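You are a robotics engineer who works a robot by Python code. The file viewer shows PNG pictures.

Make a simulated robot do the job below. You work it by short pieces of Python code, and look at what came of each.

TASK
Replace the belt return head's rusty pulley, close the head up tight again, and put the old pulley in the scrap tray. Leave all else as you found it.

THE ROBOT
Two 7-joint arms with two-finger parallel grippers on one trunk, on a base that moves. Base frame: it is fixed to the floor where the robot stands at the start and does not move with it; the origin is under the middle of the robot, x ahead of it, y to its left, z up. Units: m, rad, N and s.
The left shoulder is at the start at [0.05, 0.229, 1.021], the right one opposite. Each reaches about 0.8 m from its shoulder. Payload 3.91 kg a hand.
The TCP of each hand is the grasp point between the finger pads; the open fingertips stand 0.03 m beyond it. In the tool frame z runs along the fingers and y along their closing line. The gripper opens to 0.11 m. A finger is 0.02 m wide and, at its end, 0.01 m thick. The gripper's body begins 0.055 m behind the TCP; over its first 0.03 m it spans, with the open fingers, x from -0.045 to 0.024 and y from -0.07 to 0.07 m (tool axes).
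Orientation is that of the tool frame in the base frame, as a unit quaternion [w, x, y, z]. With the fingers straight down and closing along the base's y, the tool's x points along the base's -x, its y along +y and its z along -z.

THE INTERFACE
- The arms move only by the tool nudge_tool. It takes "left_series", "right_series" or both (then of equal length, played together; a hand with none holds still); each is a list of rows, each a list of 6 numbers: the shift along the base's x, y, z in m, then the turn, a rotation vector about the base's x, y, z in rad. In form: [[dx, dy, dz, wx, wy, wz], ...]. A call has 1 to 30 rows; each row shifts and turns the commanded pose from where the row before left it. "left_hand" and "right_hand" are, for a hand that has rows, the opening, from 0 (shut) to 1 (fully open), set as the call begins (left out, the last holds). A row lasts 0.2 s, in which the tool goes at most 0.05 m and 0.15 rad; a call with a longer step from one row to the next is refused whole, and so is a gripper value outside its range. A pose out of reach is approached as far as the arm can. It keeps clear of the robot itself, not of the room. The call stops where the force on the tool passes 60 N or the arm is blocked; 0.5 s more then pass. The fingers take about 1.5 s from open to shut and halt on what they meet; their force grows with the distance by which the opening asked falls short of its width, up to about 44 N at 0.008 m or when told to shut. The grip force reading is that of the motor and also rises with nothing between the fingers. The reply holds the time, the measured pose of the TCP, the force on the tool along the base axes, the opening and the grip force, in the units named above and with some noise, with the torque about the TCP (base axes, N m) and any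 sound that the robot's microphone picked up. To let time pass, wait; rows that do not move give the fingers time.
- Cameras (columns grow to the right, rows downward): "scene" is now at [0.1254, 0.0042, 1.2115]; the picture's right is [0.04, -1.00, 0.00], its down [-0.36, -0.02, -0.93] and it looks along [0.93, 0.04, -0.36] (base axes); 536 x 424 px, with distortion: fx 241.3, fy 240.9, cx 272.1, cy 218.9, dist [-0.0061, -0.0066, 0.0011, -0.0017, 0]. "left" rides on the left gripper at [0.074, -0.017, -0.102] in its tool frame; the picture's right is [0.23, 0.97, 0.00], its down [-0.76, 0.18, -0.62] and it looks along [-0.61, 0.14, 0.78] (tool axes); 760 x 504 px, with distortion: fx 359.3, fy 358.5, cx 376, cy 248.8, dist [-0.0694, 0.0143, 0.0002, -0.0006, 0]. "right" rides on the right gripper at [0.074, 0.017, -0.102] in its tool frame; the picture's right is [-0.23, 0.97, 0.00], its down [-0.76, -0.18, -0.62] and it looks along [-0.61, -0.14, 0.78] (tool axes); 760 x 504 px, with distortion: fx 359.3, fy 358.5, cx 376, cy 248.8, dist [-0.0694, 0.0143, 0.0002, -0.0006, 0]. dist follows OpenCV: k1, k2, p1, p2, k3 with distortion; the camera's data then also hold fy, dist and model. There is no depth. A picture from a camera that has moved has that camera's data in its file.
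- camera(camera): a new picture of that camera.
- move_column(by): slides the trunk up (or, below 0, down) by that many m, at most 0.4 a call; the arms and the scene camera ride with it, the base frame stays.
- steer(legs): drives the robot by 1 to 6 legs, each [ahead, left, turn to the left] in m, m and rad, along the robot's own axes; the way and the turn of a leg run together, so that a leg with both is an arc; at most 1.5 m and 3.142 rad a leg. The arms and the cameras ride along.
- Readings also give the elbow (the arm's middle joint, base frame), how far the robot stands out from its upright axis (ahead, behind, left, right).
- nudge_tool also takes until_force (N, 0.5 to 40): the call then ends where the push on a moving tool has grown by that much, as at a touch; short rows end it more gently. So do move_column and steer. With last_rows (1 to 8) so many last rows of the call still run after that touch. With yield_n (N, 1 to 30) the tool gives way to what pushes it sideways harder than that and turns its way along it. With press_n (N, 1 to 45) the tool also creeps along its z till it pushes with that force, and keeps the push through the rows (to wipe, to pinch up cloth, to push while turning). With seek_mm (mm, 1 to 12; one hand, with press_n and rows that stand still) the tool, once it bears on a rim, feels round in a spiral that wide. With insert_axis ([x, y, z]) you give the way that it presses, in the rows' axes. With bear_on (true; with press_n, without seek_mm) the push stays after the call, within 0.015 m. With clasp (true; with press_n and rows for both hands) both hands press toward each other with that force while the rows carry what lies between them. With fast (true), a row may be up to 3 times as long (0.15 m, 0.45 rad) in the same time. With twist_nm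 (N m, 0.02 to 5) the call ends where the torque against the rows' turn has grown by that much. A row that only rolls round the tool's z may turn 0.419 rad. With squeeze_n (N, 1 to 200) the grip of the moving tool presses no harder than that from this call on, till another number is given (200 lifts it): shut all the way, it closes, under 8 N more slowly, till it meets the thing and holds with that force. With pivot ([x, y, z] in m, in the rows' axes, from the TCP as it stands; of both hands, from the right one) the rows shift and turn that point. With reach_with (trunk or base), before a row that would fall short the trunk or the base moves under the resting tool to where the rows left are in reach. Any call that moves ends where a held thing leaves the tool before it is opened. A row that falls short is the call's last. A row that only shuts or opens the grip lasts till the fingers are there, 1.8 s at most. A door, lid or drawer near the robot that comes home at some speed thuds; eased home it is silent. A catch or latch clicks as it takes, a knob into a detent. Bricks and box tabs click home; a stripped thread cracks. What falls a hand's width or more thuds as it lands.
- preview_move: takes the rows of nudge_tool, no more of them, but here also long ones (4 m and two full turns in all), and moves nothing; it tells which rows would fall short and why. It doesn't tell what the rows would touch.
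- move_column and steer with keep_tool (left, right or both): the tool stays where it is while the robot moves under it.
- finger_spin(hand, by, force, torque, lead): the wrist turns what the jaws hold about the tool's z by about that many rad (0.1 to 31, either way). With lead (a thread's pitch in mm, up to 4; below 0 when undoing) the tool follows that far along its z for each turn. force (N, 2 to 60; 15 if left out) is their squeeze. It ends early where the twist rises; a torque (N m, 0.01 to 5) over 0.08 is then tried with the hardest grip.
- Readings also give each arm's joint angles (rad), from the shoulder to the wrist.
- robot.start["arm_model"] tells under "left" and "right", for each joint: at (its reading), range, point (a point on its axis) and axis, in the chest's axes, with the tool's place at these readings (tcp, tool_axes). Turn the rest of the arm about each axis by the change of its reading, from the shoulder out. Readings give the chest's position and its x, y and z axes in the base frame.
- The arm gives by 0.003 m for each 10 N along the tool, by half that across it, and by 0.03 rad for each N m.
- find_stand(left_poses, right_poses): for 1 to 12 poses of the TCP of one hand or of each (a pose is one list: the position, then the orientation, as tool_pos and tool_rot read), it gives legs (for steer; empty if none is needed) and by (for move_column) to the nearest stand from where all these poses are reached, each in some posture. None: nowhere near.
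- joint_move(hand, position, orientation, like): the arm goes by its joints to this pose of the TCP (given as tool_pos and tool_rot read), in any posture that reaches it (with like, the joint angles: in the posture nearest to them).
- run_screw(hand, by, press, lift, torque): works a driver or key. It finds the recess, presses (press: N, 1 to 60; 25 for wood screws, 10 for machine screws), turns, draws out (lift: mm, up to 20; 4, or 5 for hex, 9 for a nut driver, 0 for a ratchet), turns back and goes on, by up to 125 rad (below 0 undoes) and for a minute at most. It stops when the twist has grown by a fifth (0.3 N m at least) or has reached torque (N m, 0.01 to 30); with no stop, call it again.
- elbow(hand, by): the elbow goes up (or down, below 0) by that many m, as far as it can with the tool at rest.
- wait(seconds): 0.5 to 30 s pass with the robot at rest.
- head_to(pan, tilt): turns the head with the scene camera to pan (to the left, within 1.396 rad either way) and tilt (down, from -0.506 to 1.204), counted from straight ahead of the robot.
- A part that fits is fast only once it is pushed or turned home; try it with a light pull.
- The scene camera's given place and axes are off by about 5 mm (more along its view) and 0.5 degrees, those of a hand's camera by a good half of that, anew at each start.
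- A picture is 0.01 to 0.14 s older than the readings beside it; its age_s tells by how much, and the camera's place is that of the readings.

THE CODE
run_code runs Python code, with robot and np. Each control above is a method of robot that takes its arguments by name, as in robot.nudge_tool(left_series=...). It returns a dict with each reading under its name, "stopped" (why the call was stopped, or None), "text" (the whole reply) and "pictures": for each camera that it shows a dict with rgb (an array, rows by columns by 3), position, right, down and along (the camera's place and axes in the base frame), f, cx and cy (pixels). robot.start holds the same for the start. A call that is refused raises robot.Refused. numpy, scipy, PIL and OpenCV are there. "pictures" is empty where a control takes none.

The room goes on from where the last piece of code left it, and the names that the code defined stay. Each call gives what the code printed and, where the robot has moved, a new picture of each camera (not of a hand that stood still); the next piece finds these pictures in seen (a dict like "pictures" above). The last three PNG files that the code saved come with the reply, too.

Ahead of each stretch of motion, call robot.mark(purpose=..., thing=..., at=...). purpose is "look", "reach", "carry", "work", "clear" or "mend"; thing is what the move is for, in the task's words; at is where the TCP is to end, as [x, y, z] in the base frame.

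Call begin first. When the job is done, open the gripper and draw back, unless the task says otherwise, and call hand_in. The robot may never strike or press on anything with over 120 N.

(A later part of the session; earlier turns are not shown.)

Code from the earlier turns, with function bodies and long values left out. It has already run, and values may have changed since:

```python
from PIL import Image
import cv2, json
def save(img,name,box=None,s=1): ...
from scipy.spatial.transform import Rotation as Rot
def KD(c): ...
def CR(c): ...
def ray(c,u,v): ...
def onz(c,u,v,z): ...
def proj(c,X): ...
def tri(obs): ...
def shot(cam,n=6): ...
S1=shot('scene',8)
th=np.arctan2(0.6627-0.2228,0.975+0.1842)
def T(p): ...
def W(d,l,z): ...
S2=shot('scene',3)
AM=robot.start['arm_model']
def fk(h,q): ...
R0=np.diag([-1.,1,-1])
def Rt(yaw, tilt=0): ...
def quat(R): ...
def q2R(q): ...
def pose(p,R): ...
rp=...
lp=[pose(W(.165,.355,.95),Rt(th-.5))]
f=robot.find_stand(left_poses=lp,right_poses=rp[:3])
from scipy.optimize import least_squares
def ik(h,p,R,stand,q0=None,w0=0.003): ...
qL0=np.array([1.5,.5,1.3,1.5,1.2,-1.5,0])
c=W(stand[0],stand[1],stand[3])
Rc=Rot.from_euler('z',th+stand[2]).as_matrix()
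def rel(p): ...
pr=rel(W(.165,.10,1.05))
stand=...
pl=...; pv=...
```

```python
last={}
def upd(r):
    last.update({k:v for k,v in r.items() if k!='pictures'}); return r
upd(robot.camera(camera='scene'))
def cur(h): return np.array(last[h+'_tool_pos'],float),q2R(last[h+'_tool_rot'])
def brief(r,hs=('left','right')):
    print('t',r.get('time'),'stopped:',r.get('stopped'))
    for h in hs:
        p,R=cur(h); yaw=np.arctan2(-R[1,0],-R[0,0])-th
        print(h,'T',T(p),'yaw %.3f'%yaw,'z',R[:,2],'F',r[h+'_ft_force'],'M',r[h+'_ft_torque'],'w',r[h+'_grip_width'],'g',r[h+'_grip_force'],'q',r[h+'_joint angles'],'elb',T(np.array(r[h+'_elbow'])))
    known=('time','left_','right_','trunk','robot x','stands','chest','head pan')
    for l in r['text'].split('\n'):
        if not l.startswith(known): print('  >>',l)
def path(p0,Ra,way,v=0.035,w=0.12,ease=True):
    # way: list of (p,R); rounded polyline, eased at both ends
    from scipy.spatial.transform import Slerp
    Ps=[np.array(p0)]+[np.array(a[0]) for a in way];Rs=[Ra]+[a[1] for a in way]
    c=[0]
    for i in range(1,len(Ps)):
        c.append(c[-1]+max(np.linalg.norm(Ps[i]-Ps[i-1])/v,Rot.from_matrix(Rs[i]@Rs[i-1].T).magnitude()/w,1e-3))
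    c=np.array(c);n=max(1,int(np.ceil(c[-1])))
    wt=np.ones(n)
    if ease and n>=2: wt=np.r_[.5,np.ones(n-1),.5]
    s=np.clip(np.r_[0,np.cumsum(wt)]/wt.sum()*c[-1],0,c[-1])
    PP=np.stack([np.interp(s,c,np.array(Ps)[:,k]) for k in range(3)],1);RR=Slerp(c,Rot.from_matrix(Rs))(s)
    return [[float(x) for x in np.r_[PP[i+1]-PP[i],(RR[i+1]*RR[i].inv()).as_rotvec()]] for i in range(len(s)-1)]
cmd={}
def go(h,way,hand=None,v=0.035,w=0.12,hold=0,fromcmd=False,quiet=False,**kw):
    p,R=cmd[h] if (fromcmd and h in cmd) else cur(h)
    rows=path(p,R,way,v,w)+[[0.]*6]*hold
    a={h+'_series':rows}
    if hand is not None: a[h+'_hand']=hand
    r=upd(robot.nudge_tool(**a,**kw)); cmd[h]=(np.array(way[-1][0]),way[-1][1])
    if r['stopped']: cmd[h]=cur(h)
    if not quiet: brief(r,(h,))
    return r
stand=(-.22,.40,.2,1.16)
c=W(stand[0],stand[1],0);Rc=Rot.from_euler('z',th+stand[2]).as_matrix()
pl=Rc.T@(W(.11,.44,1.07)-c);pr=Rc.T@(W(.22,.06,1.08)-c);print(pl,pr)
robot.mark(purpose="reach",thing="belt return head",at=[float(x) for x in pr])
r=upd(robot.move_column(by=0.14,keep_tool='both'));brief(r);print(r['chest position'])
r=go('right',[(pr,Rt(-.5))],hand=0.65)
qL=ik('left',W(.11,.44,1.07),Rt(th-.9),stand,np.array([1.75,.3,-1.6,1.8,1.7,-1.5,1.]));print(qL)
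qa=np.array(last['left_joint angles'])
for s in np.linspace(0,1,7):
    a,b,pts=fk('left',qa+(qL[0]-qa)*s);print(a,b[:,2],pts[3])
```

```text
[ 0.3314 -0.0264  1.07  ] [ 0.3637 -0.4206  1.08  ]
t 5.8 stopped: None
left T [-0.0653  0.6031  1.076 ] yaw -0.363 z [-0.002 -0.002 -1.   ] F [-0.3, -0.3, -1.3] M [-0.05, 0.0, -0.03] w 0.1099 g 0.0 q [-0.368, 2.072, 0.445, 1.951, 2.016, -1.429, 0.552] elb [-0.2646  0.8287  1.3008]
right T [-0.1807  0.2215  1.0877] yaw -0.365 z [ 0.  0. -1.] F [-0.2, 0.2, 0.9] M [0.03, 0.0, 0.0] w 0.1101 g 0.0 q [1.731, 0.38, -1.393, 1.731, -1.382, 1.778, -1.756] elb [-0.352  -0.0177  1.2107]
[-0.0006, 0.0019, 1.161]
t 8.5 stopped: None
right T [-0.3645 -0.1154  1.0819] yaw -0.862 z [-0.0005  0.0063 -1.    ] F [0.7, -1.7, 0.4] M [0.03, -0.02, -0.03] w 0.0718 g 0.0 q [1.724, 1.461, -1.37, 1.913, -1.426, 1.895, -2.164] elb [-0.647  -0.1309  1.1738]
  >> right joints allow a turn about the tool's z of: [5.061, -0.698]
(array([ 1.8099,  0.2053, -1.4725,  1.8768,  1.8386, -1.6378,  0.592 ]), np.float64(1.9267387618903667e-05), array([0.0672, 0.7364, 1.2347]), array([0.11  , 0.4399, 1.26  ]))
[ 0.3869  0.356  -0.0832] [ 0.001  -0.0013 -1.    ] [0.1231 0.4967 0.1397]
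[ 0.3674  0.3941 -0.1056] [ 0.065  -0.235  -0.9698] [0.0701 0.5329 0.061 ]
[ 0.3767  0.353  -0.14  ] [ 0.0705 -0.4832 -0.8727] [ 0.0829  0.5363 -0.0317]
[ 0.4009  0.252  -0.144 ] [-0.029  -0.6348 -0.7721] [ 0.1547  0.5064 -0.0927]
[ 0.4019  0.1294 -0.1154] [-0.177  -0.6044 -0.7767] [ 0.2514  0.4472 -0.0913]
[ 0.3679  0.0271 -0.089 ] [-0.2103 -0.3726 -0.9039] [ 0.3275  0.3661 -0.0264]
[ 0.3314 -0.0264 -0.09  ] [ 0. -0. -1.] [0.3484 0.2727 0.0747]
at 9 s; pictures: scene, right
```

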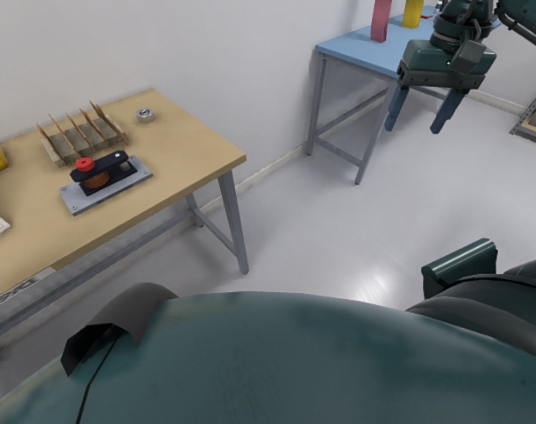

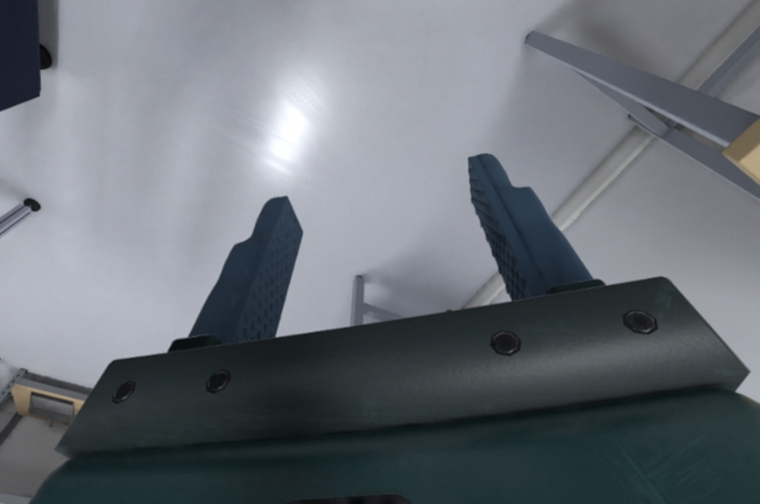

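```python
S3=shot('scene',4); Rf72=shot('right',4)
robot.mark(purpose="reach",thing="thumb nut of the belt return head",at=[float(x) for x in pl])
r=upd(robot.joint_move(hand='left',position=[float(x) for x in pl],orientation=[float(x) for x in quat(Rt(-1.1))],like=[float(x) for x in qL[0]]));brief(r);print(r['stands out'],r['robot x, y, heading'])
if not r['stopped']:
    x0,y0,h0=r['robot x, y, heading'];a=th+stand[2]-h0
    d=Rot.from_euler('z',-h0).as_matrix()[:2,:2]@(c[:2]-[x0,y0])
    V=np.array([[np.sin(a),-(1-np.cos(a))],[1-np.cos(a),np.sin(a)]])/a
    leg=list(np.linalg.solve(V,d))+[a];print(leg)
    robot.mark(purpose="reach",thing="thumb nut of the belt return head",at=[float(x) for x in W(.11,.44,1.07)])
    r=upd(robot.steer(legs=[[float(x) for x in leg]]));brief(r);print(r['stands out'],r['robot x, y, heading'],r['chest position'])
```

```text
t 13.1 stopped: None
left T [-0.2535  0.265   1.0703] yaw -1.464 z [-0.0007  0.0028 -1.    ] F [-0.2, 0.5, 0.4] M [0.03, 0.0, 0.01] w 0.1099 g 0.1 q [1.773, 0.201, -1.443, 1.878, 1.812, -1.672, 0.599] elb [-0.1312  0.5355  1.2263]
right T [-0.3637 -0.1151  1.0815] yaw -0.862 z [ 0.001   0.0039 -1.    ] F [-0.4, 0.3, 0.6] M [-0.02, 0.04, -0.01] w 0.0718 g 0.1 q [1.737, 1.461, -1.388, 1.916, -1.428, 1.89, -2.162] elb [-0.6491 -0.1287  1.1732]
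[0.411, 0.295, 0.325, 0.595] [-0.0013, -0.0016, 0.003]
[np.float64(0.33986735546753527), np.float64(0.02078606945104676), np.float64(0.5596976605529592)]
t 15.6 stopped: None
left T [0.1107 0.4381 1.0689] yaw -0.907 z [-0.0033  0.003  -1.    ] F [0.1, -0.1, -0.2] M [0.02, 0.01, 0.01] w 0.1099 g 0.1 q [1.773, 0.201, -1.443, 1.878, 1.813, -1.672, 0.599] elb [0.074  0.733  1.2255]
right T [0.2192 0.0579 1.081 ] yaw -0.303 z [-0.0021  0.0039 -1.    ] F [0.1, -0.5, 0.1] M [-0.02, -0.02, -0.02] w 0.0718 g 0.1 q [1.737, 1.461, -1.388, 1.916, -1.428, 1.89, -2.162] elb [-0.0186 -0.1043  1.1761]
[0.411, 0.295, 0.325, 0.595] [0.3132, 0.1127, 0.555] [0.3157, 0.111, 1.1614]
at 16 s; pictures: scene, right, left
```

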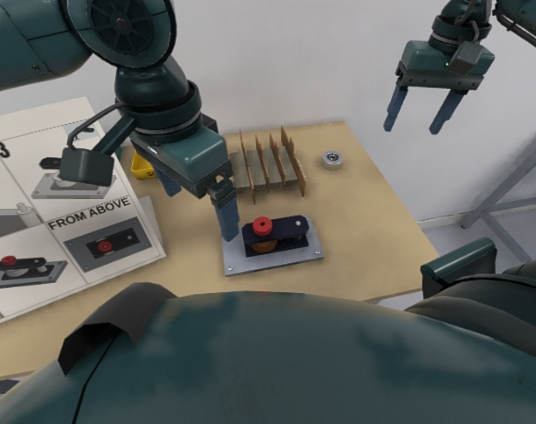

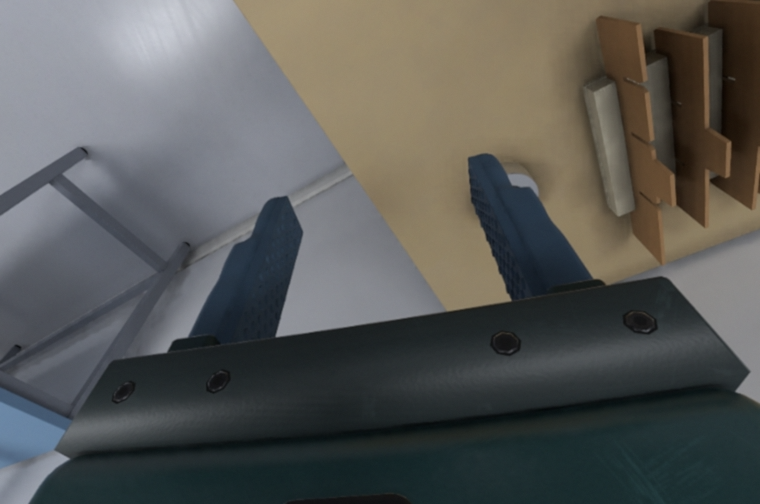

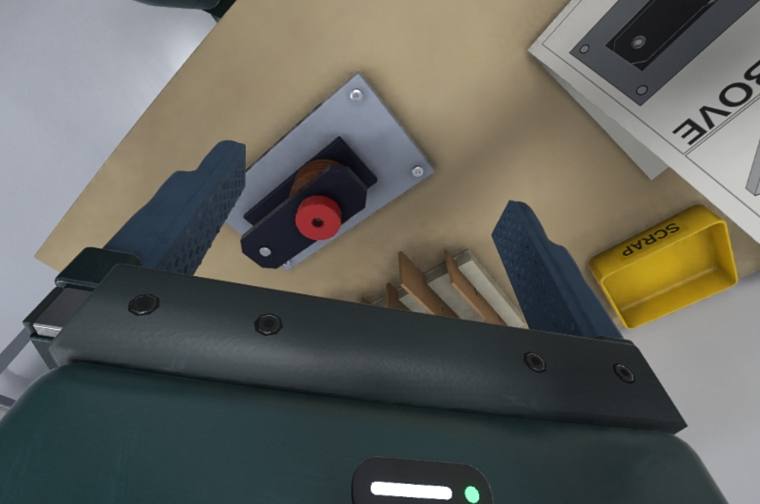

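```python
def shot(cam,n=8):
    rs=[robot.camera(camera=cam) for _ in range(n)];ims=[r['pictures'][cam] for r in rs]
    c=dict(ims[-1]); c['rgb']=np.mean([i['rgb'].astype(float) for i in ims],0).round().astype(np.uint8)
    for k in ('position','right','down','along'): c[k]=np.mean([i[k] for i in ims],0)
    c['sd']=np.std([i['position'] for i in ims],0)
    if cam!='scene':
        c['tp']=np.mean([r[cam+'_tool_pos'] for r in rs],0);c['tR']=Rot.from_matrix([q2R(r[cam+'_tool_rot']) for r in rs]).mean().as_matrix()
        c['tsd']=np.std([r[cam+'_tool_pos'] for r in rs],0)
    c['imsd']=np.std([i['rgb'].astype(float) for i in ims],0).mean()
    return c
S4=shot('scene');L1=shot('left');R1=shot('right')
print(L1['sd'],L1['tsd'],L1['imsd'],L1['tR'].T@(L1['position']-L1['tp']),L1['tR'].T@CR(L1))
save(S4,'a.png',(210,190,340,290),9)
save(L1,'b.png',(210,60,450,290),5)
save(S4,'c.png',(0,80,380,330),3)
```

```text
Traceback (most recent call last):
  File "code10", line 12, in <module>
    S4=shot('scene');L1=shot('left');R1=shot('right')
                        ~~~~^^^^^^^^
  File "code10", line 8, in shot
    c['tp']=np.mean([r[cam+'_tool_pos'] for r in rs],0);c['tR']=Rot.from_matrix([q2R(r[cam+'_tool_rot']) for r in rs]).mean().as_matrix()
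                     ~^^^^^^^^^^^^^^^^^
KeyError: 'left_tool_pos'
at 16 s; pictures: none, as the robot has not moved
```

```python
r=robot.camera(camera='left');print({k:v for k,v in r.items() if k!='pictures'})
def shot(cam,n=8):
    ims=[robot.camera(camera=cam)['pictures'][cam] for _ in range(n)]
    c=dict(ims[-1]); c['rgb']=np.mean([i['rgb'].astype(float) for i in ims],0).round().astype(np.uint8)
    for k in ('position','right','down','along'): c[k]=np.mean([i[k] for i in ims],0)
    c['sd']=np.std([i['position'] for i in ims],0)
    if cam!='scene': c['tp'],c['tR']=cur(cam)
    c['imsd']=np.std([i['rgb'].astype(float) for i in ims],0).mean();c['cam']=cam
    return c
S4=shot('scene');L1=shot('left');R1=shot('right')
for c_ in (L1,R1): print(c_['sd'],c_['imsd'],c_['tR'].T@(c_['position']-c_['tp']),'\n',c_['tR'].T@CR(c_))
save(S4,'a.png',(210,190,340,290),9)
save(L1,'b.png',(210,60,450,290),5)
save(S4,'c.png',(0,80,380,330),3)
```

```text
{'stopped': None, 'text': 'taken', 'taken': ''}
[0. 0. 0.] 3.2418737064664422 [ 0.0743 -0.0175 -0.1037] 
 [[ 0.2286 -0.7609 -0.6071]
 [ 0.9736  0.1788  0.1425]
 [ 0.0001 -0.6237  0.7817]]
[0. 0. 0.] 6.5540035987652745 [ 0.0731  0.0157 -0.1022] 
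 [[-0.2275 -0.7608 -0.608 ]
 [ 0.9737 -0.178  -0.1417]
 [-0.0006 -0.6243  0.7812]]
at 16 s; pictures: a.png, b.png, c.png
```

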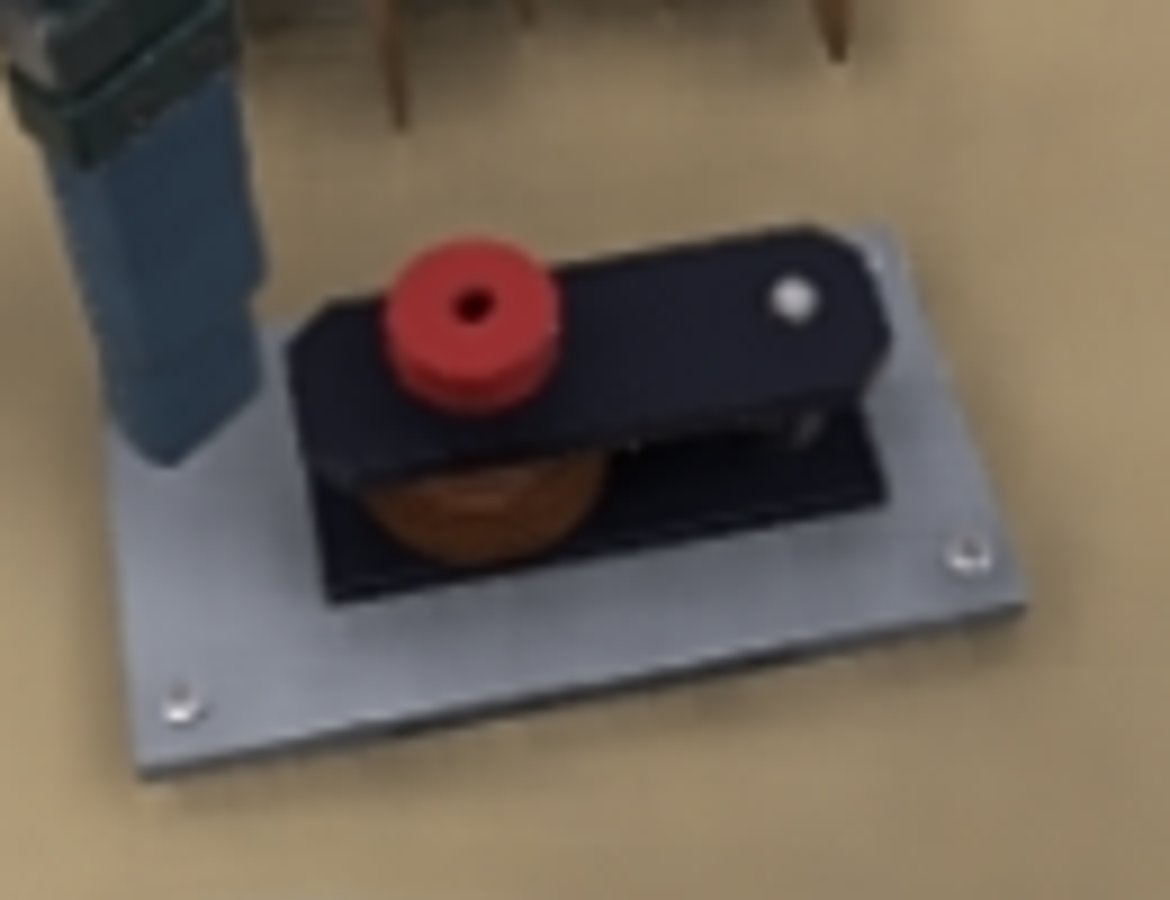

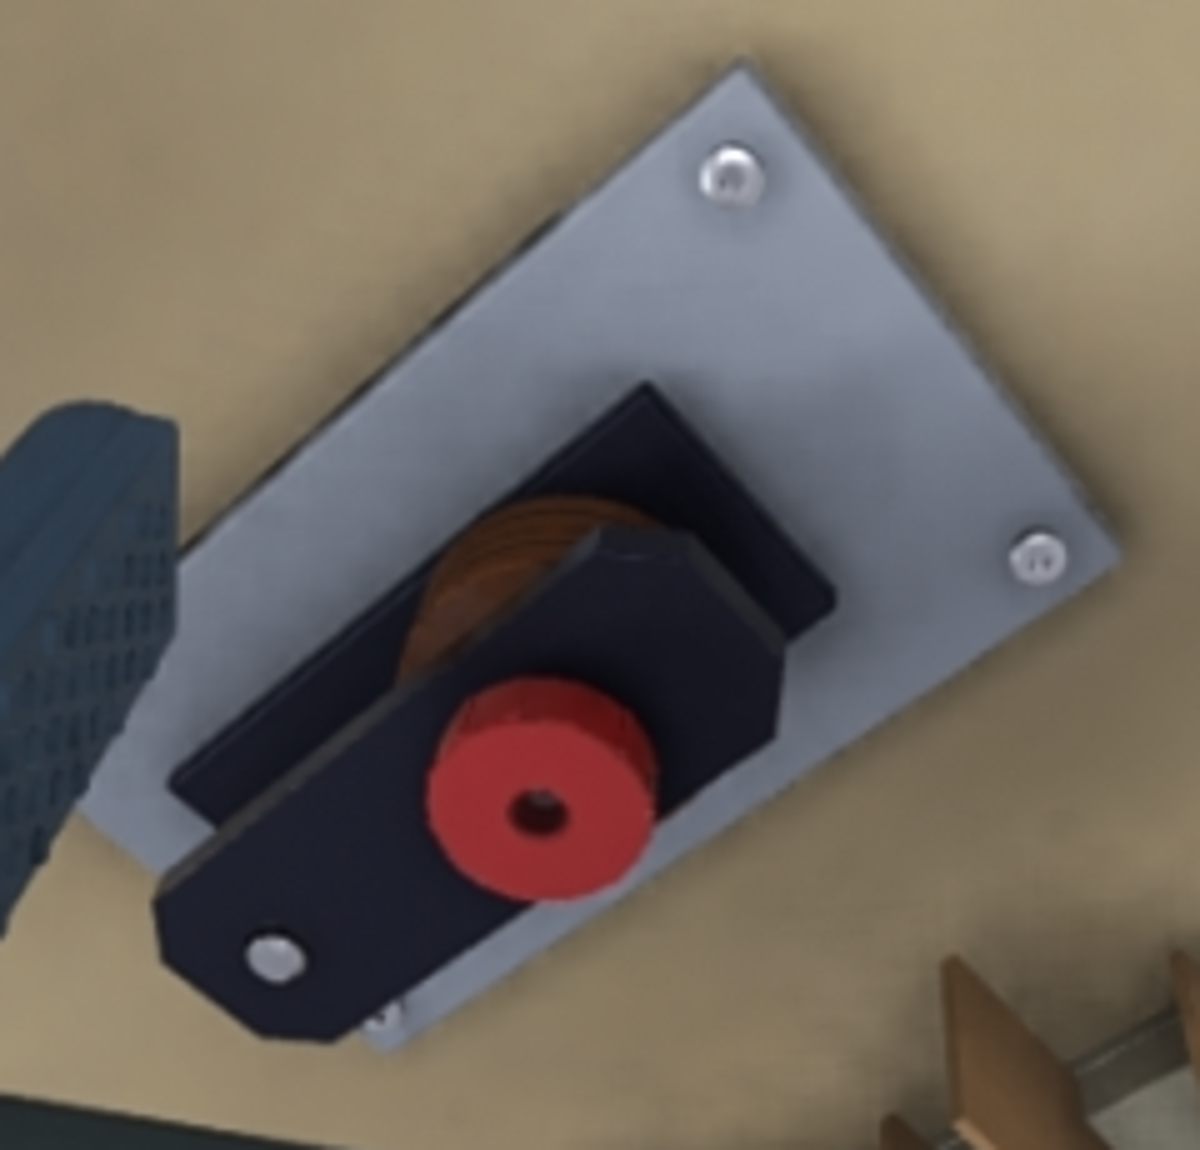

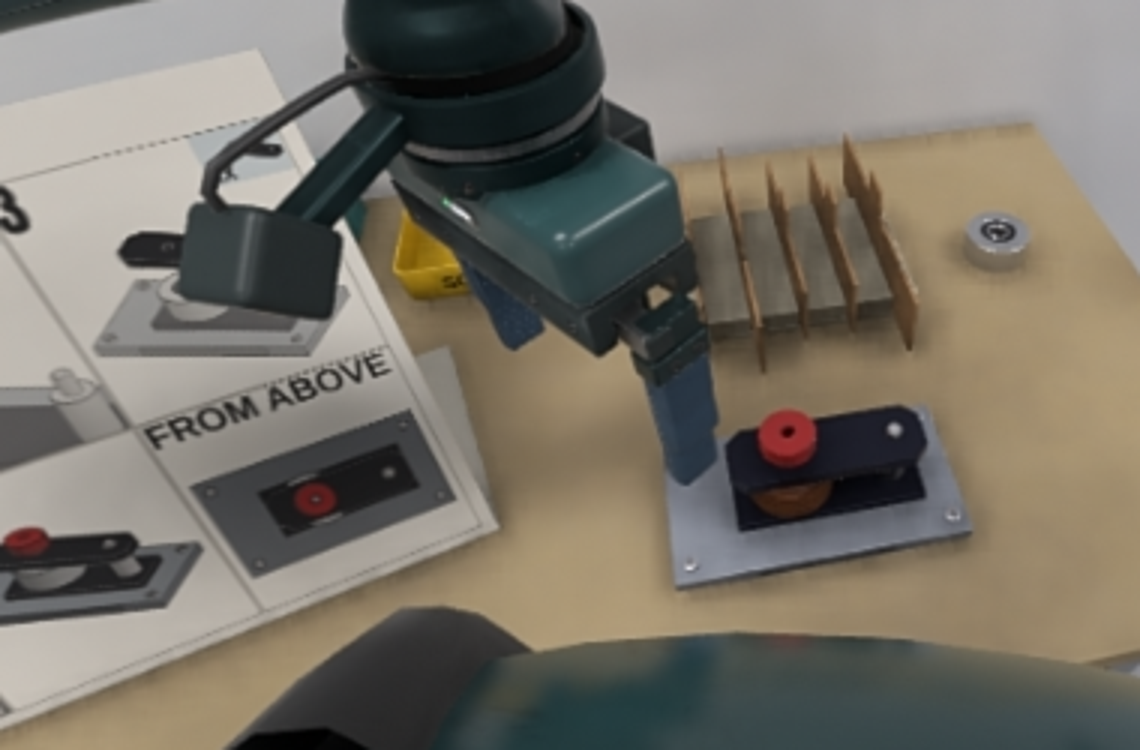

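```python
def uv(x,y,x0,y0,s): return (x0+x/s-.5,y0+y/s-.5)
s4=lambda x,y:(S4,*uv(x,y,210,190,9)); l1=lambda x,y:(L1,*uv(x,y,210,60,5)); s1=lambda x,y:(S1,*uv(x,y,270,170,7)); s4c=lambda x,y:(S4,*uv(x,y,0,80,3))
for n,o in dict(nut=[s4(472,304),l1(538,812)],nut3=[s4(472,304),l1(538,812),s1(608,340)],pin=[s4(794,297),l1(276,958)],scrFL=[s4(181,703),l1(731,178)],cFL=[s4(136,768),l1(744,66)],
   plA=[s4(288,350),l1(775,738)],plB=[s4(808,226),l1(333,1042)],
   newp=[s4c(997,231),s1(1093,298)],boardTR=[s4c(257,48),(S1,279.3,132)],boardBR=[s4c(499,527),(L1,528,50),(S1,280.5,232)],tray=[s4c(393,272),(L1,722,220)],tblBR=[s4c(1033,124),(S1,443,200.5),(R1,353,174)][:2],tblFR=[(L1,34,257),(S3,246,155)]).items():
    X,e=tri(o);print(n,T(X),e)
for u,v in [(591,264),(722,219),(738,281),(628,328)]: print(T(onz(L1,u,v,.89)))
for x,y in [(428,800),(654,815)]: print(T(onz(*l1(x,y),.93)))
```

```text
nut [0.1424 0.3559 0.9486] [0.0006, 0.0006]
nut3 [0.144  0.3553 0.945 ] [0.0014, 0.0012, 0.0014]
pin [0.144  0.2864 0.9289] [0.0012, 0.0012]
scrFL [0.1007 0.4267 0.8843] [0.0013, 0.0013]
cFL [0.0904 0.4379 0.8789] [0.0011, 0.0011]
plA [0.1544 0.3911 0.9363] [0.0057, 0.0057]
plB [0.1645 0.2773 0.9261] [0.0009, 0.0009]
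newp [0.3675 0.1257 0.89  ] [0.0007, 0.0007]
boardTR [0.3118 0.5964 1.1247] [0.0005, 0.0005]
boardBR [0.1611 0.5519 0.8675] [0.0017, 0.0031, 0.0018]
tray [0.2821 0.5824 0.9946] [0.0011, 0.0011]
tblBR [0.5608 0.0075 0.8684] [0.0011, 0.0011]
tblFR [-0.0026  0.0026  0.857 ] [0.0012, 0.0012]
[0.3863 0.5116 0.89  ]
[0.4133 0.6389 0.89  ]
[0.5273 0.6436 0.89  ]
[0.5283 0.5153 0.89  ]
[0.1364 0.3333 0.93  ]
[0.1617 0.36   0.93  ]
at 16 s; pictures: none, as the robot has not moved
```

```python
def mark(pu,thing,p): robot.mark(purpose=pu,thing=thing,at=[float(x) for x in p])
p=W(.145,.355,1.0)
mark("reach","thumb nut of the belt return head",p)
r=go('left',[(p,Rt(th-.2))],hand=0.5)
L2=shot('left');S5=shot('scene')
save(L2,'a.png',(200,40,560,340),4)
```

```text
t 17.6 stopped: None
left T [0.1457 0.3544 1.0013] yaw -0.205 z [ 0.  0. -1.] F [-0.5, -0.3, -0.9] M [-0.02, -0.01, -0.01] w 0.0548 g 0.0 q [1.691, -0.077, -1.592, 1.585, 1.689, -1.543, 1.258] elb [0.0938 0.6511 1.2016]
  >> left joints allow a turn about the tool's z of: [4.189, -1.745]
at 18 s; pictures: scene, left, a.png
```

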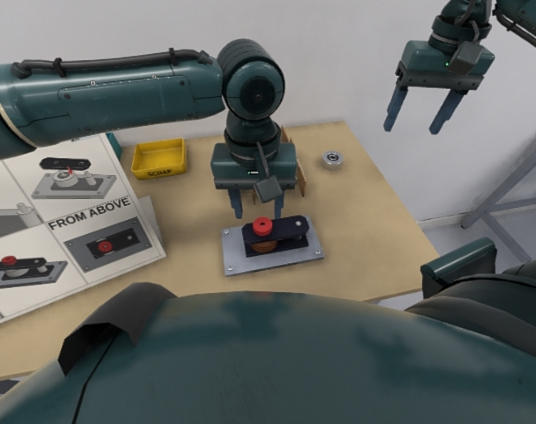

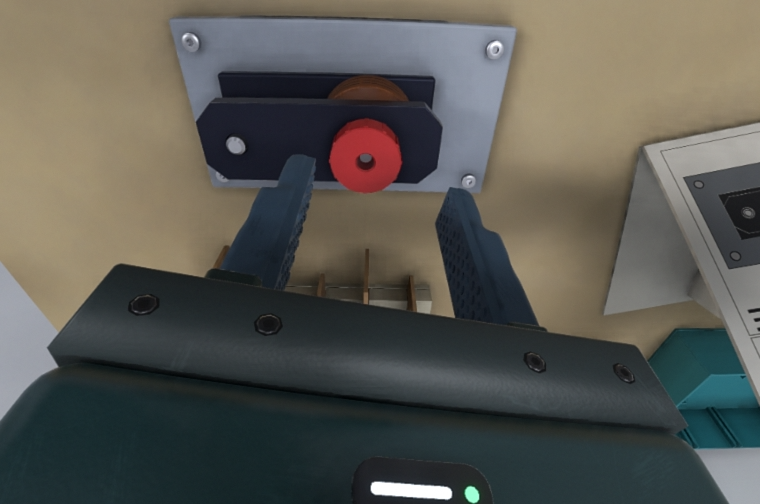

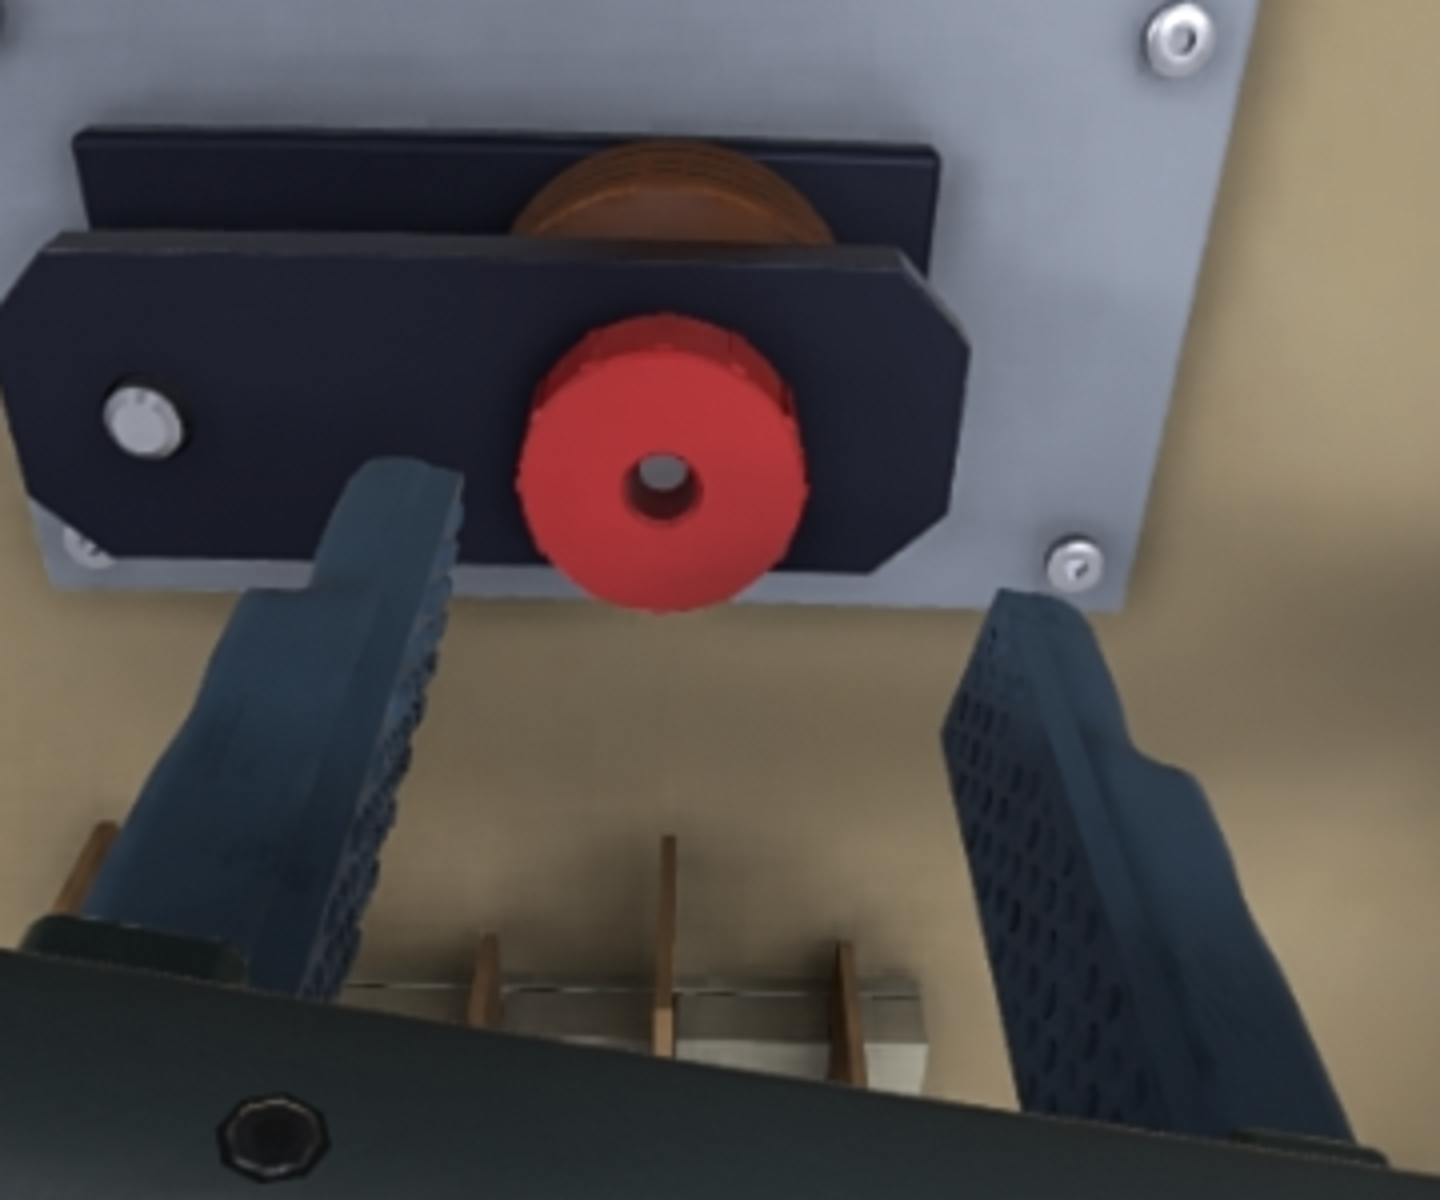

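```python
l2=lambda x,y:(L2,*uv(x,y,200,40,4))
FE=dict(nut=[l1(538,812),l2(663,487)],pin=[l1(276,959),l2(144,424)],scrFL=[l1(731,178),l2(1181,39)],scrBL=[l1(1039,559),l2(1076,567)],cBL=[l1(1125,557),l2(1124,611)],cBR=[l1(385,1055),l2(54,587)],
 p1=[l1(775,738),l2(869,574)],p2=[l1(785,657),l2(949,513)],p3=[l1(690,556),l2(970,350)],p4=[l1(160,960),l2(29,492)],b1=[l1(647,383),l2(938,149)],b2=[l1(166,782),l2(75,135)])
for n,o in FE.items():
    X,e=tri(o);print(n,T(X),e)
def tiles(items,name,r=20,s=10):
    ims=[]
    for c_,u,v in items:
        im=Image.fromarray(c_['rgb']).crop((u-r,v-r,u+r,v+r)).resize((2*r*s,2*r*s),Image.BICUBIC);ims.append(np.array(im))
    k=3 if len(ims)>4 else 2
    while len(ims)%k: ims.append(0*ims[0])
    Image.fromarray(np.vstack([np.hstack(ims[i:i+k]) for i in range(0,len(ims),k)])).save(name)
tiles([(L1,235,165),(L1,510,220),(L2,305,178),(L2,450,205)],'a.png',r=30,s=10)
def toolcam(h):
    sg=1 if h=='left' else -1
    a=np.array([-.6067,.1421*sg,.7821]);a/=np.linalg.norm(a);rt=np.array([.228*sg,.9737,0]);rt-=a*(a@rt);rt/=np.linalg.norm(rt)
    c_=dict(L1);c_.update(position=np.array([.074,-.017*sg,-.102]),right=rt,down=np.cross(a,rt),along=a);return c_
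TL=toolcam('left');TR=toolcam('right')
for w in (.11,.0548):
    print(proj(TL,[[x,y*w/2,.03] for y in (-1,1) for x in (.01,-.01)]))
```

```text
nut [0.1472 0.3492 0.9364] [0.0004, 0.0004]
pin [0.1476 0.2783 0.9181] [0.0004, 0.0004]
scrFL [0.104  0.4231 0.8718] [0.0003, 0.0003]
scrBL [0.1908 0.4229 0.8717] [0.0004, 0.0004]
cBL [0.202  0.4349 0.8678] [0.0002, 0.0002]
cBR [0.2014 0.2342 0.8668] [0.0005, 0.0005]
p1 [0.1695 0.379  0.9164] [0.0004, 0.0004]
p2 [0.1595 0.3897 0.9155] [0.0007, 0.0007]
p3 [0.1362 0.3896 0.9151] [0.0005, 0.0005]
p4 [0.1335 0.2805 0.9485] [0.01, 0.01]
b1 [0.1209 0.3893 0.8713] [0.0002, 0.0002]
b2 [0.121  0.2584 0.8711] [0.0004, 0.0004]
[[242.3195 144.6927]
 [241.8681 189.0997]
 [505.5206 200.6569]
 [486.5228 237.014 ]]
[[313.1961 159.1815]
 [307.3419 201.6946]
 [444.9842 187.2566]
 [429.7719 225.6911]]
at 18 s; pictures: a.png
```

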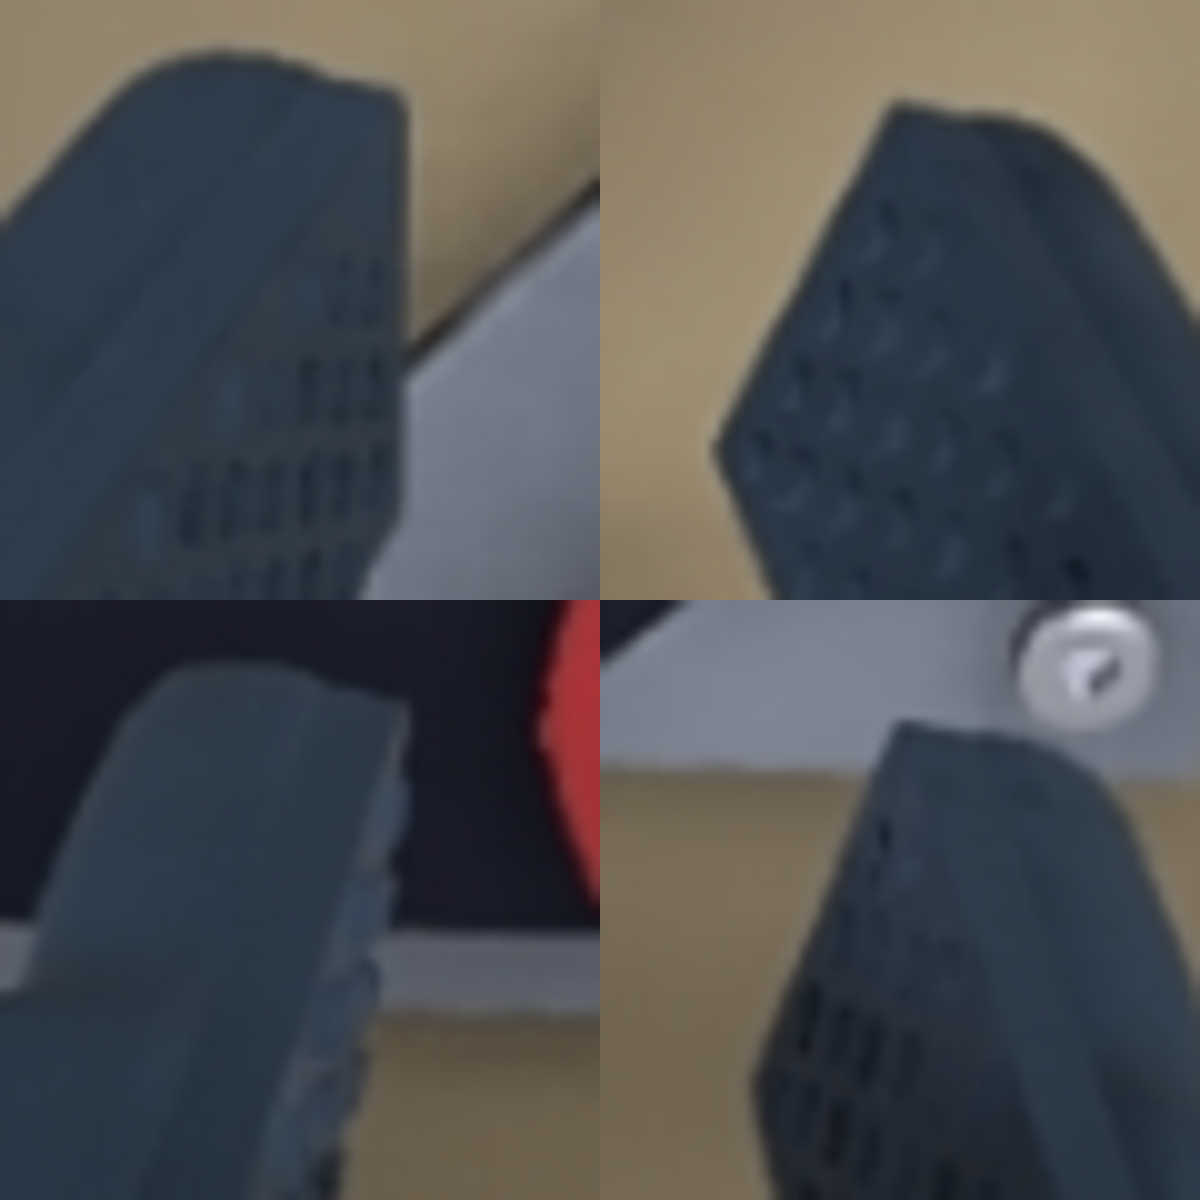

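```python
def adj(c_,m,d=None):
    R=CR(c_);U,_,Vt=np.linalg.svd(R);R=U@Vt
    p=c_['position']+R@m[:3];R=R@Rot.from_rotvec(m[3:]).as_matrix()
    if d is not None: p=p+d[:3];R=Rot.from_rotvec(d[3:]).as_matrix()@R
    o=dict(c_);o.update(position=p,right=R[:,0],down=R[:,1],along=R[:,2]);return o
FL=[(.11,-1,1,245.0,143.8),(.11,-1,-1,245.0,186.5),(.11,1,1,508.8,199.4),(.11,1,-1,490.6,234.3),(.0548,-1,1,315.5,157.9),(.0548,1,1,449.1,186.3),(.0548,1,-1,434.5,223.0)]
def bundle(FE,views,FO,TC,level=()):
    names=list(FE);X0=np.array([tri(FE[n])[0] for n in names]);nv=len(views);vid={id(v):i for i,v in enumerate(views)}
    def un(x): return x[:6],x[6:9],x[9:9+6*nv].reshape(nv,6),x[9+6*nv:].reshape(-1,3)+X0
    def e(x):
        m,f,d,X=un(x);E=[m[:3]/.003,m[3:]/.005,f/[.001,.0005,.0005],(d/[.0006,.0006,.0006,.002,.002,.002]).ravel()]
        cs=[adj(v,m,d[i]) for i,v in enumerate(views)]
        for n,Xi in zip(names,X):
            for c_,u,v in FE[n]: E.append((proj(cs[vid[id(c_)]],Xi)[0]-[u,v])/.5)
        t=adj(TC,m)
        for w,sy,sx,u,v in FO: E.append((proj(t,[sx*(.01+f[0]),sy*(w/2+f[1]),.03+f[2]])[0]-[u,v])/.5)
        for a,b in level: E.append([(X[names.index(a)][2]-X[names.index(b)][2])/.0002])
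        return np.concatenate(E)
    s=least_squares(e,np.zeros(9+6*nv+3*len(names)),x_scale=1e-3);m,f,d,X=un(s.x)
    sd=np.sqrt(np.diag(np.linalg.inv(s.jac.T@s.jac)))
    print('cost',s.cost,'mount',m,'sd',sd[:6],'f',f);print(d)
    for i,n in enumerate(names): print(n,T(X[i]),sd[9+6*nv+3*i:][:3])
    return m,[adj(v,m,d[i]) for i,v in enumerate(views)],dict(zip(names,X))
FE['p4']=[l1(265,1038),l2(29,492)];FE['p5']=[l1(333,1042),l2(110,555)]
mL,(L1a,L2a),XL=bundle(FE,[L1,L2],FL,TL,level=[('scrFL','scrBL'),('cBL','cBR'),('b1','b2'),('p1','p5')])
for n,(u,v) in dict(FL=(517,27),FR=(169.5,19)).items(): print(n,T(onz(L2a,u,v,XL['cBL'][2])))
for x,y in [(518,485),(808,490),(663,612),(663,349),(623,487),(703,487)]: print(T(onz(L2a,*uv(x,y,200,40,4),XL['nut'][2])))
print(L2['tR'].T@(XL['nut']-L2['tp']))
t=adj(TL,mL);print('nut in tool by cam',CR(t)@(CR(L2a).T@(XL['nut']-L2a['position']))+t['position'])
```

```text
cost 6.468272348203678 mount [-0.0013  0.0005 -0.0009 -0.0028 -0.001   0.0018] sd [0.0006 0.0006 0.0009 0.0037 0.0035 0.0017] f [-0.0004  0.0006  0.    ]
[[ 0.0005  0.0001  0.0002  0.0003 -0.0011  0.0002]
 [-0.0005 -0.0001 -0.0002 -0.0005  0.0006  0.0005]]
nut [0.147  0.3478 0.9383] [0.0011 0.0006 0.0018]
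pin [0.147  0.2775 0.9208] [0.0016 0.0011 0.0025]
scrFL [0.1041 0.4215 0.8735] [0.0008 0.0007 0.0021]
scrBL [0.1908 0.4212 0.8735] [0.0012 0.0009 0.0021]
cBL [0.202  0.4332 0.8697] [0.0013 0.001  0.0025]
cBR [0.2007 0.2334 0.8697] [0.0019 0.0015 0.0025]
p1 [0.1696 0.3774 0.9177] [0.0011 0.0007 0.002 ]
p2 [0.1596 0.3881 0.9172] [0.001  0.0007 0.0019]
p3 [0.1362 0.388  0.9168] [0.0009 0.0006 0.0019]
p4 [0.16   0.2562 0.9151] [0.0019 0.0014 0.0028]
b1 [0.1208 0.3878 0.8736] [0.0009 0.0007 0.0023]
b2 [0.1207 0.2575 0.8736] [0.0013 0.0013 0.0023]
p5 [0.1685 0.2671 0.9177] [0.0015 0.0011 0.002 ]
FL [0.0924 0.4332 0.8697]
FR [0.0921 0.2344 0.8697]
[0.1471 0.3297 0.9383]
[0.147  0.3658 0.9383]
[0.1649 0.3479 0.9383]
[0.1295 0.3477 0.9383]
[0.1471 0.3428 0.9383]
[0.1469 0.3527 0.9383]
[-0.0026 -0.0062  0.063 ]
nut in tool by cam [-0.0026 -0.006   0.0633]
at 18 s; pictures: none, as the robot has not moved
```

```python
pn=W(.147,.348,.953)
mark("reach","thumb nut of the belt return head",pn)
r=go('left',[(W(.147,.348,.975),Rt(th-.2)),(pn,Rt(th-.2))],hand=0.43,v=0.02,fromcmd=True)
L3=shot('left')
def overlay(c_,polys,name,box,s):
    im=np.array(Image.fromarray(c_['rgb']).crop(box).resize((int((box[2]-box[0])*s),int((box[3]-box[1])*s)),Image.BICUBIC))
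    for P_ in polys:
        q=(proj(c_,P_)+.5-box[:2])*s
        for a in q: cv2.circle(im,(int(round(a[0])),int(round(a[1]))),2,(0,255,0),-1)
    Image.fromarray(im).save(name)
def circ(p,r_,n=36): a=np.linspace(0,2*np.pi,n,endpoint=False);return np.array(p)+r_*np.stack([np.cos(a),np.sin(a),0*a],1)
TLa=adj(TL,mL)
def intool(c_,t): o=dict(t);o['rgb']=c_['rgb'];return o
overlay(intool(L3,TLa),[circ([0,0,.015],.018),circ([0,0,.015],.005,12)],'a.png',(270,130,490,330),6)
```

```text
t 18.8 stopped: None
left T [0.1473 0.3485 0.9546] yaw -0.199 z [ 0.  0. -1.] F [0.4, -0.8, 0.0] M [0.02, 0.05, 0.0] w 0.0466 g 0.0 q [1.625, -0.103, -1.676, 1.564, 1.625, -1.463, 1.267] elb [0.098  0.6429 1.1744]
  >> left joints allow a turn about the tool's z of: [4.189, -1.745]
at 19 s; pictures: scene, left, a.png
```

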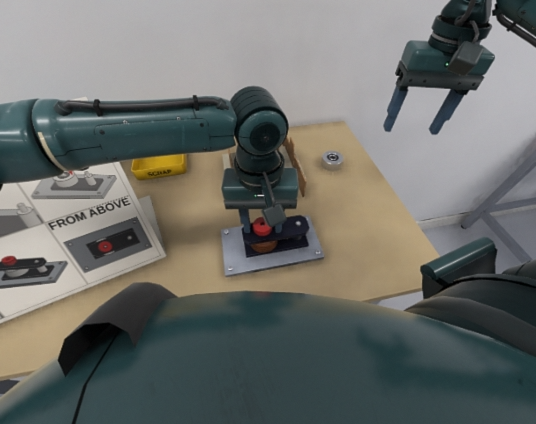

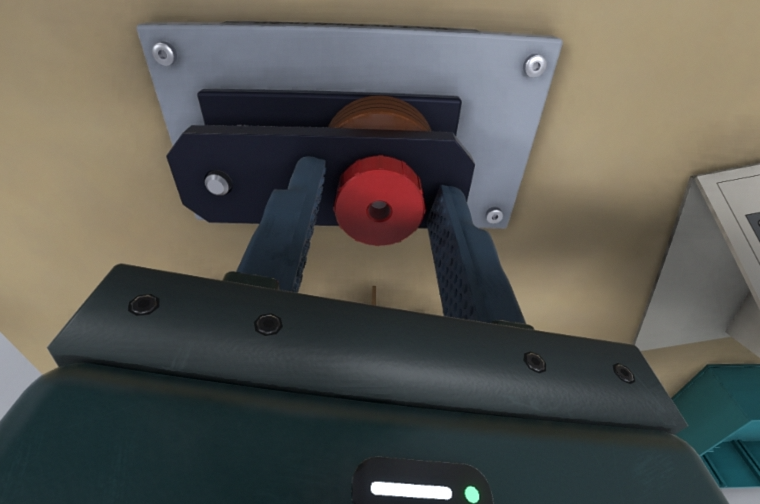

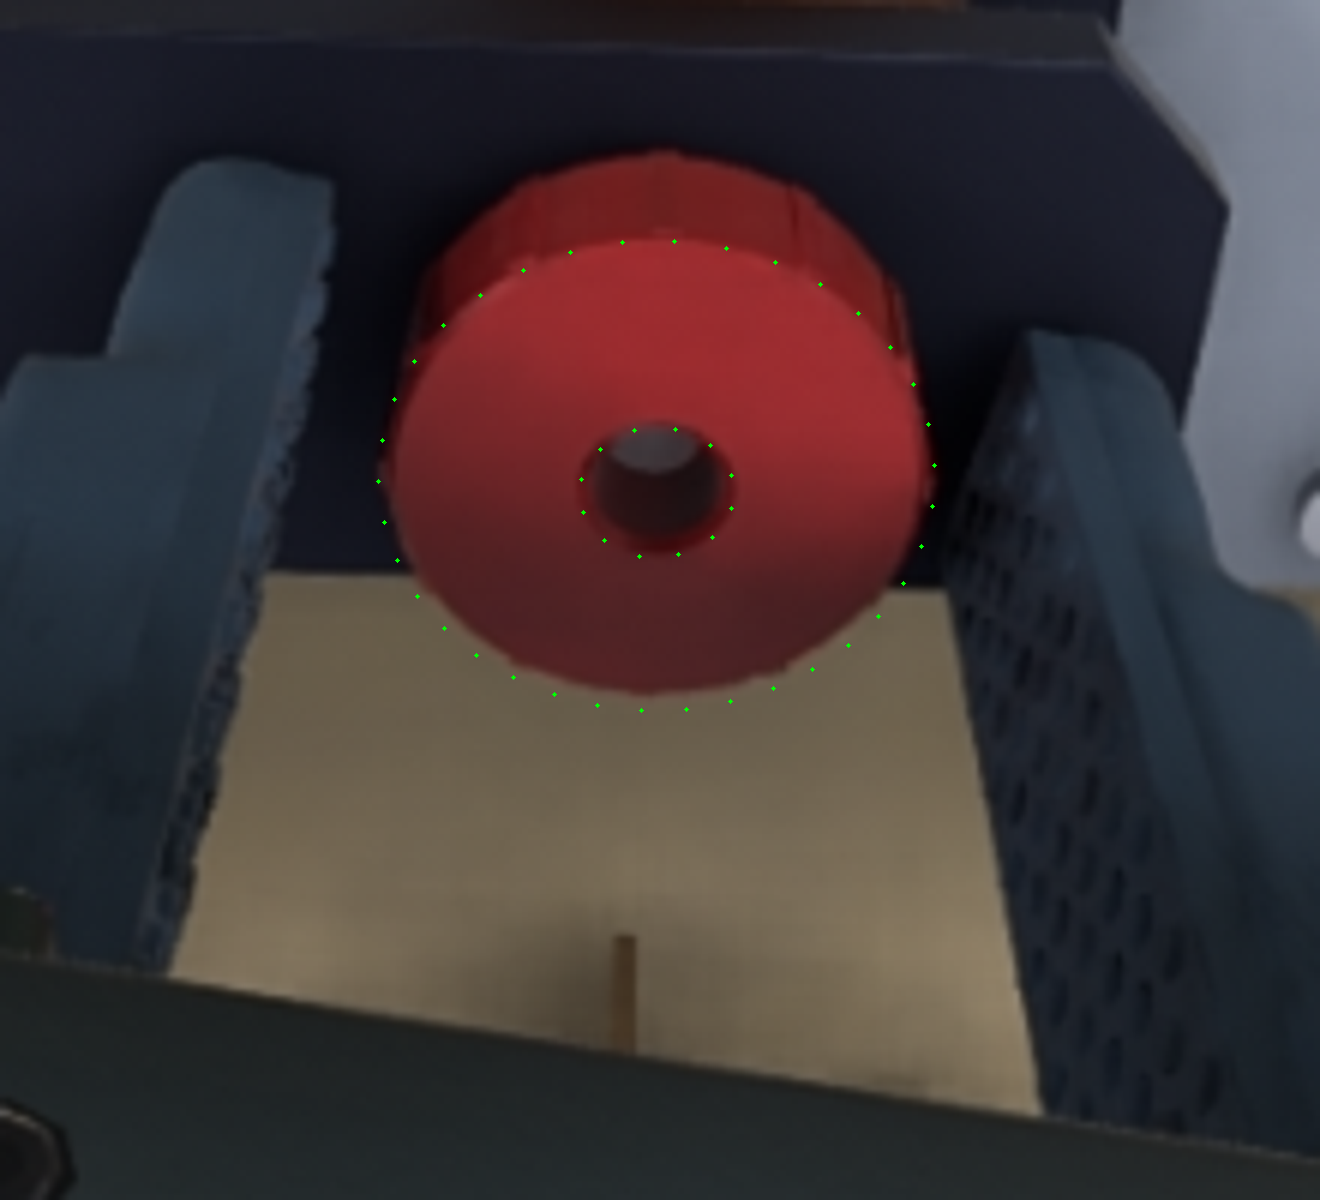

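```python
mark("work","thumb nut of the belt return head",pn+[0,0,.003])
r=upd(robot.finger_spin(hand='left',by=-12.6,force=20,torque=1.2,lead=-1.25));brief(r,('left',))
L4=shot('left')
overlay(intool(L4,TLa),[circ([0,0,.015],.018),circ([0,0,.015],.005,12)],'a.png',(270,130,490,330),6)
```

```text
t 49.6 stopped: None
left T [0.1465 0.3474 0.9587] yaw -0.156 z [-0.0042  0.0016 -1.    ] F [0.2, 0.1, 1.1] M [0.03, 0.0, 0.0] w 0.052 g 0.0 q [1.283, -0.129, -1.337, 1.56, 1.276, -1.833, 1.269] elb [0.0863 0.6309 1.0784]
  >> fingers rolled: -12.601
  >> strokes: 5
at 50 s; pictures: scene, left, a.png
```

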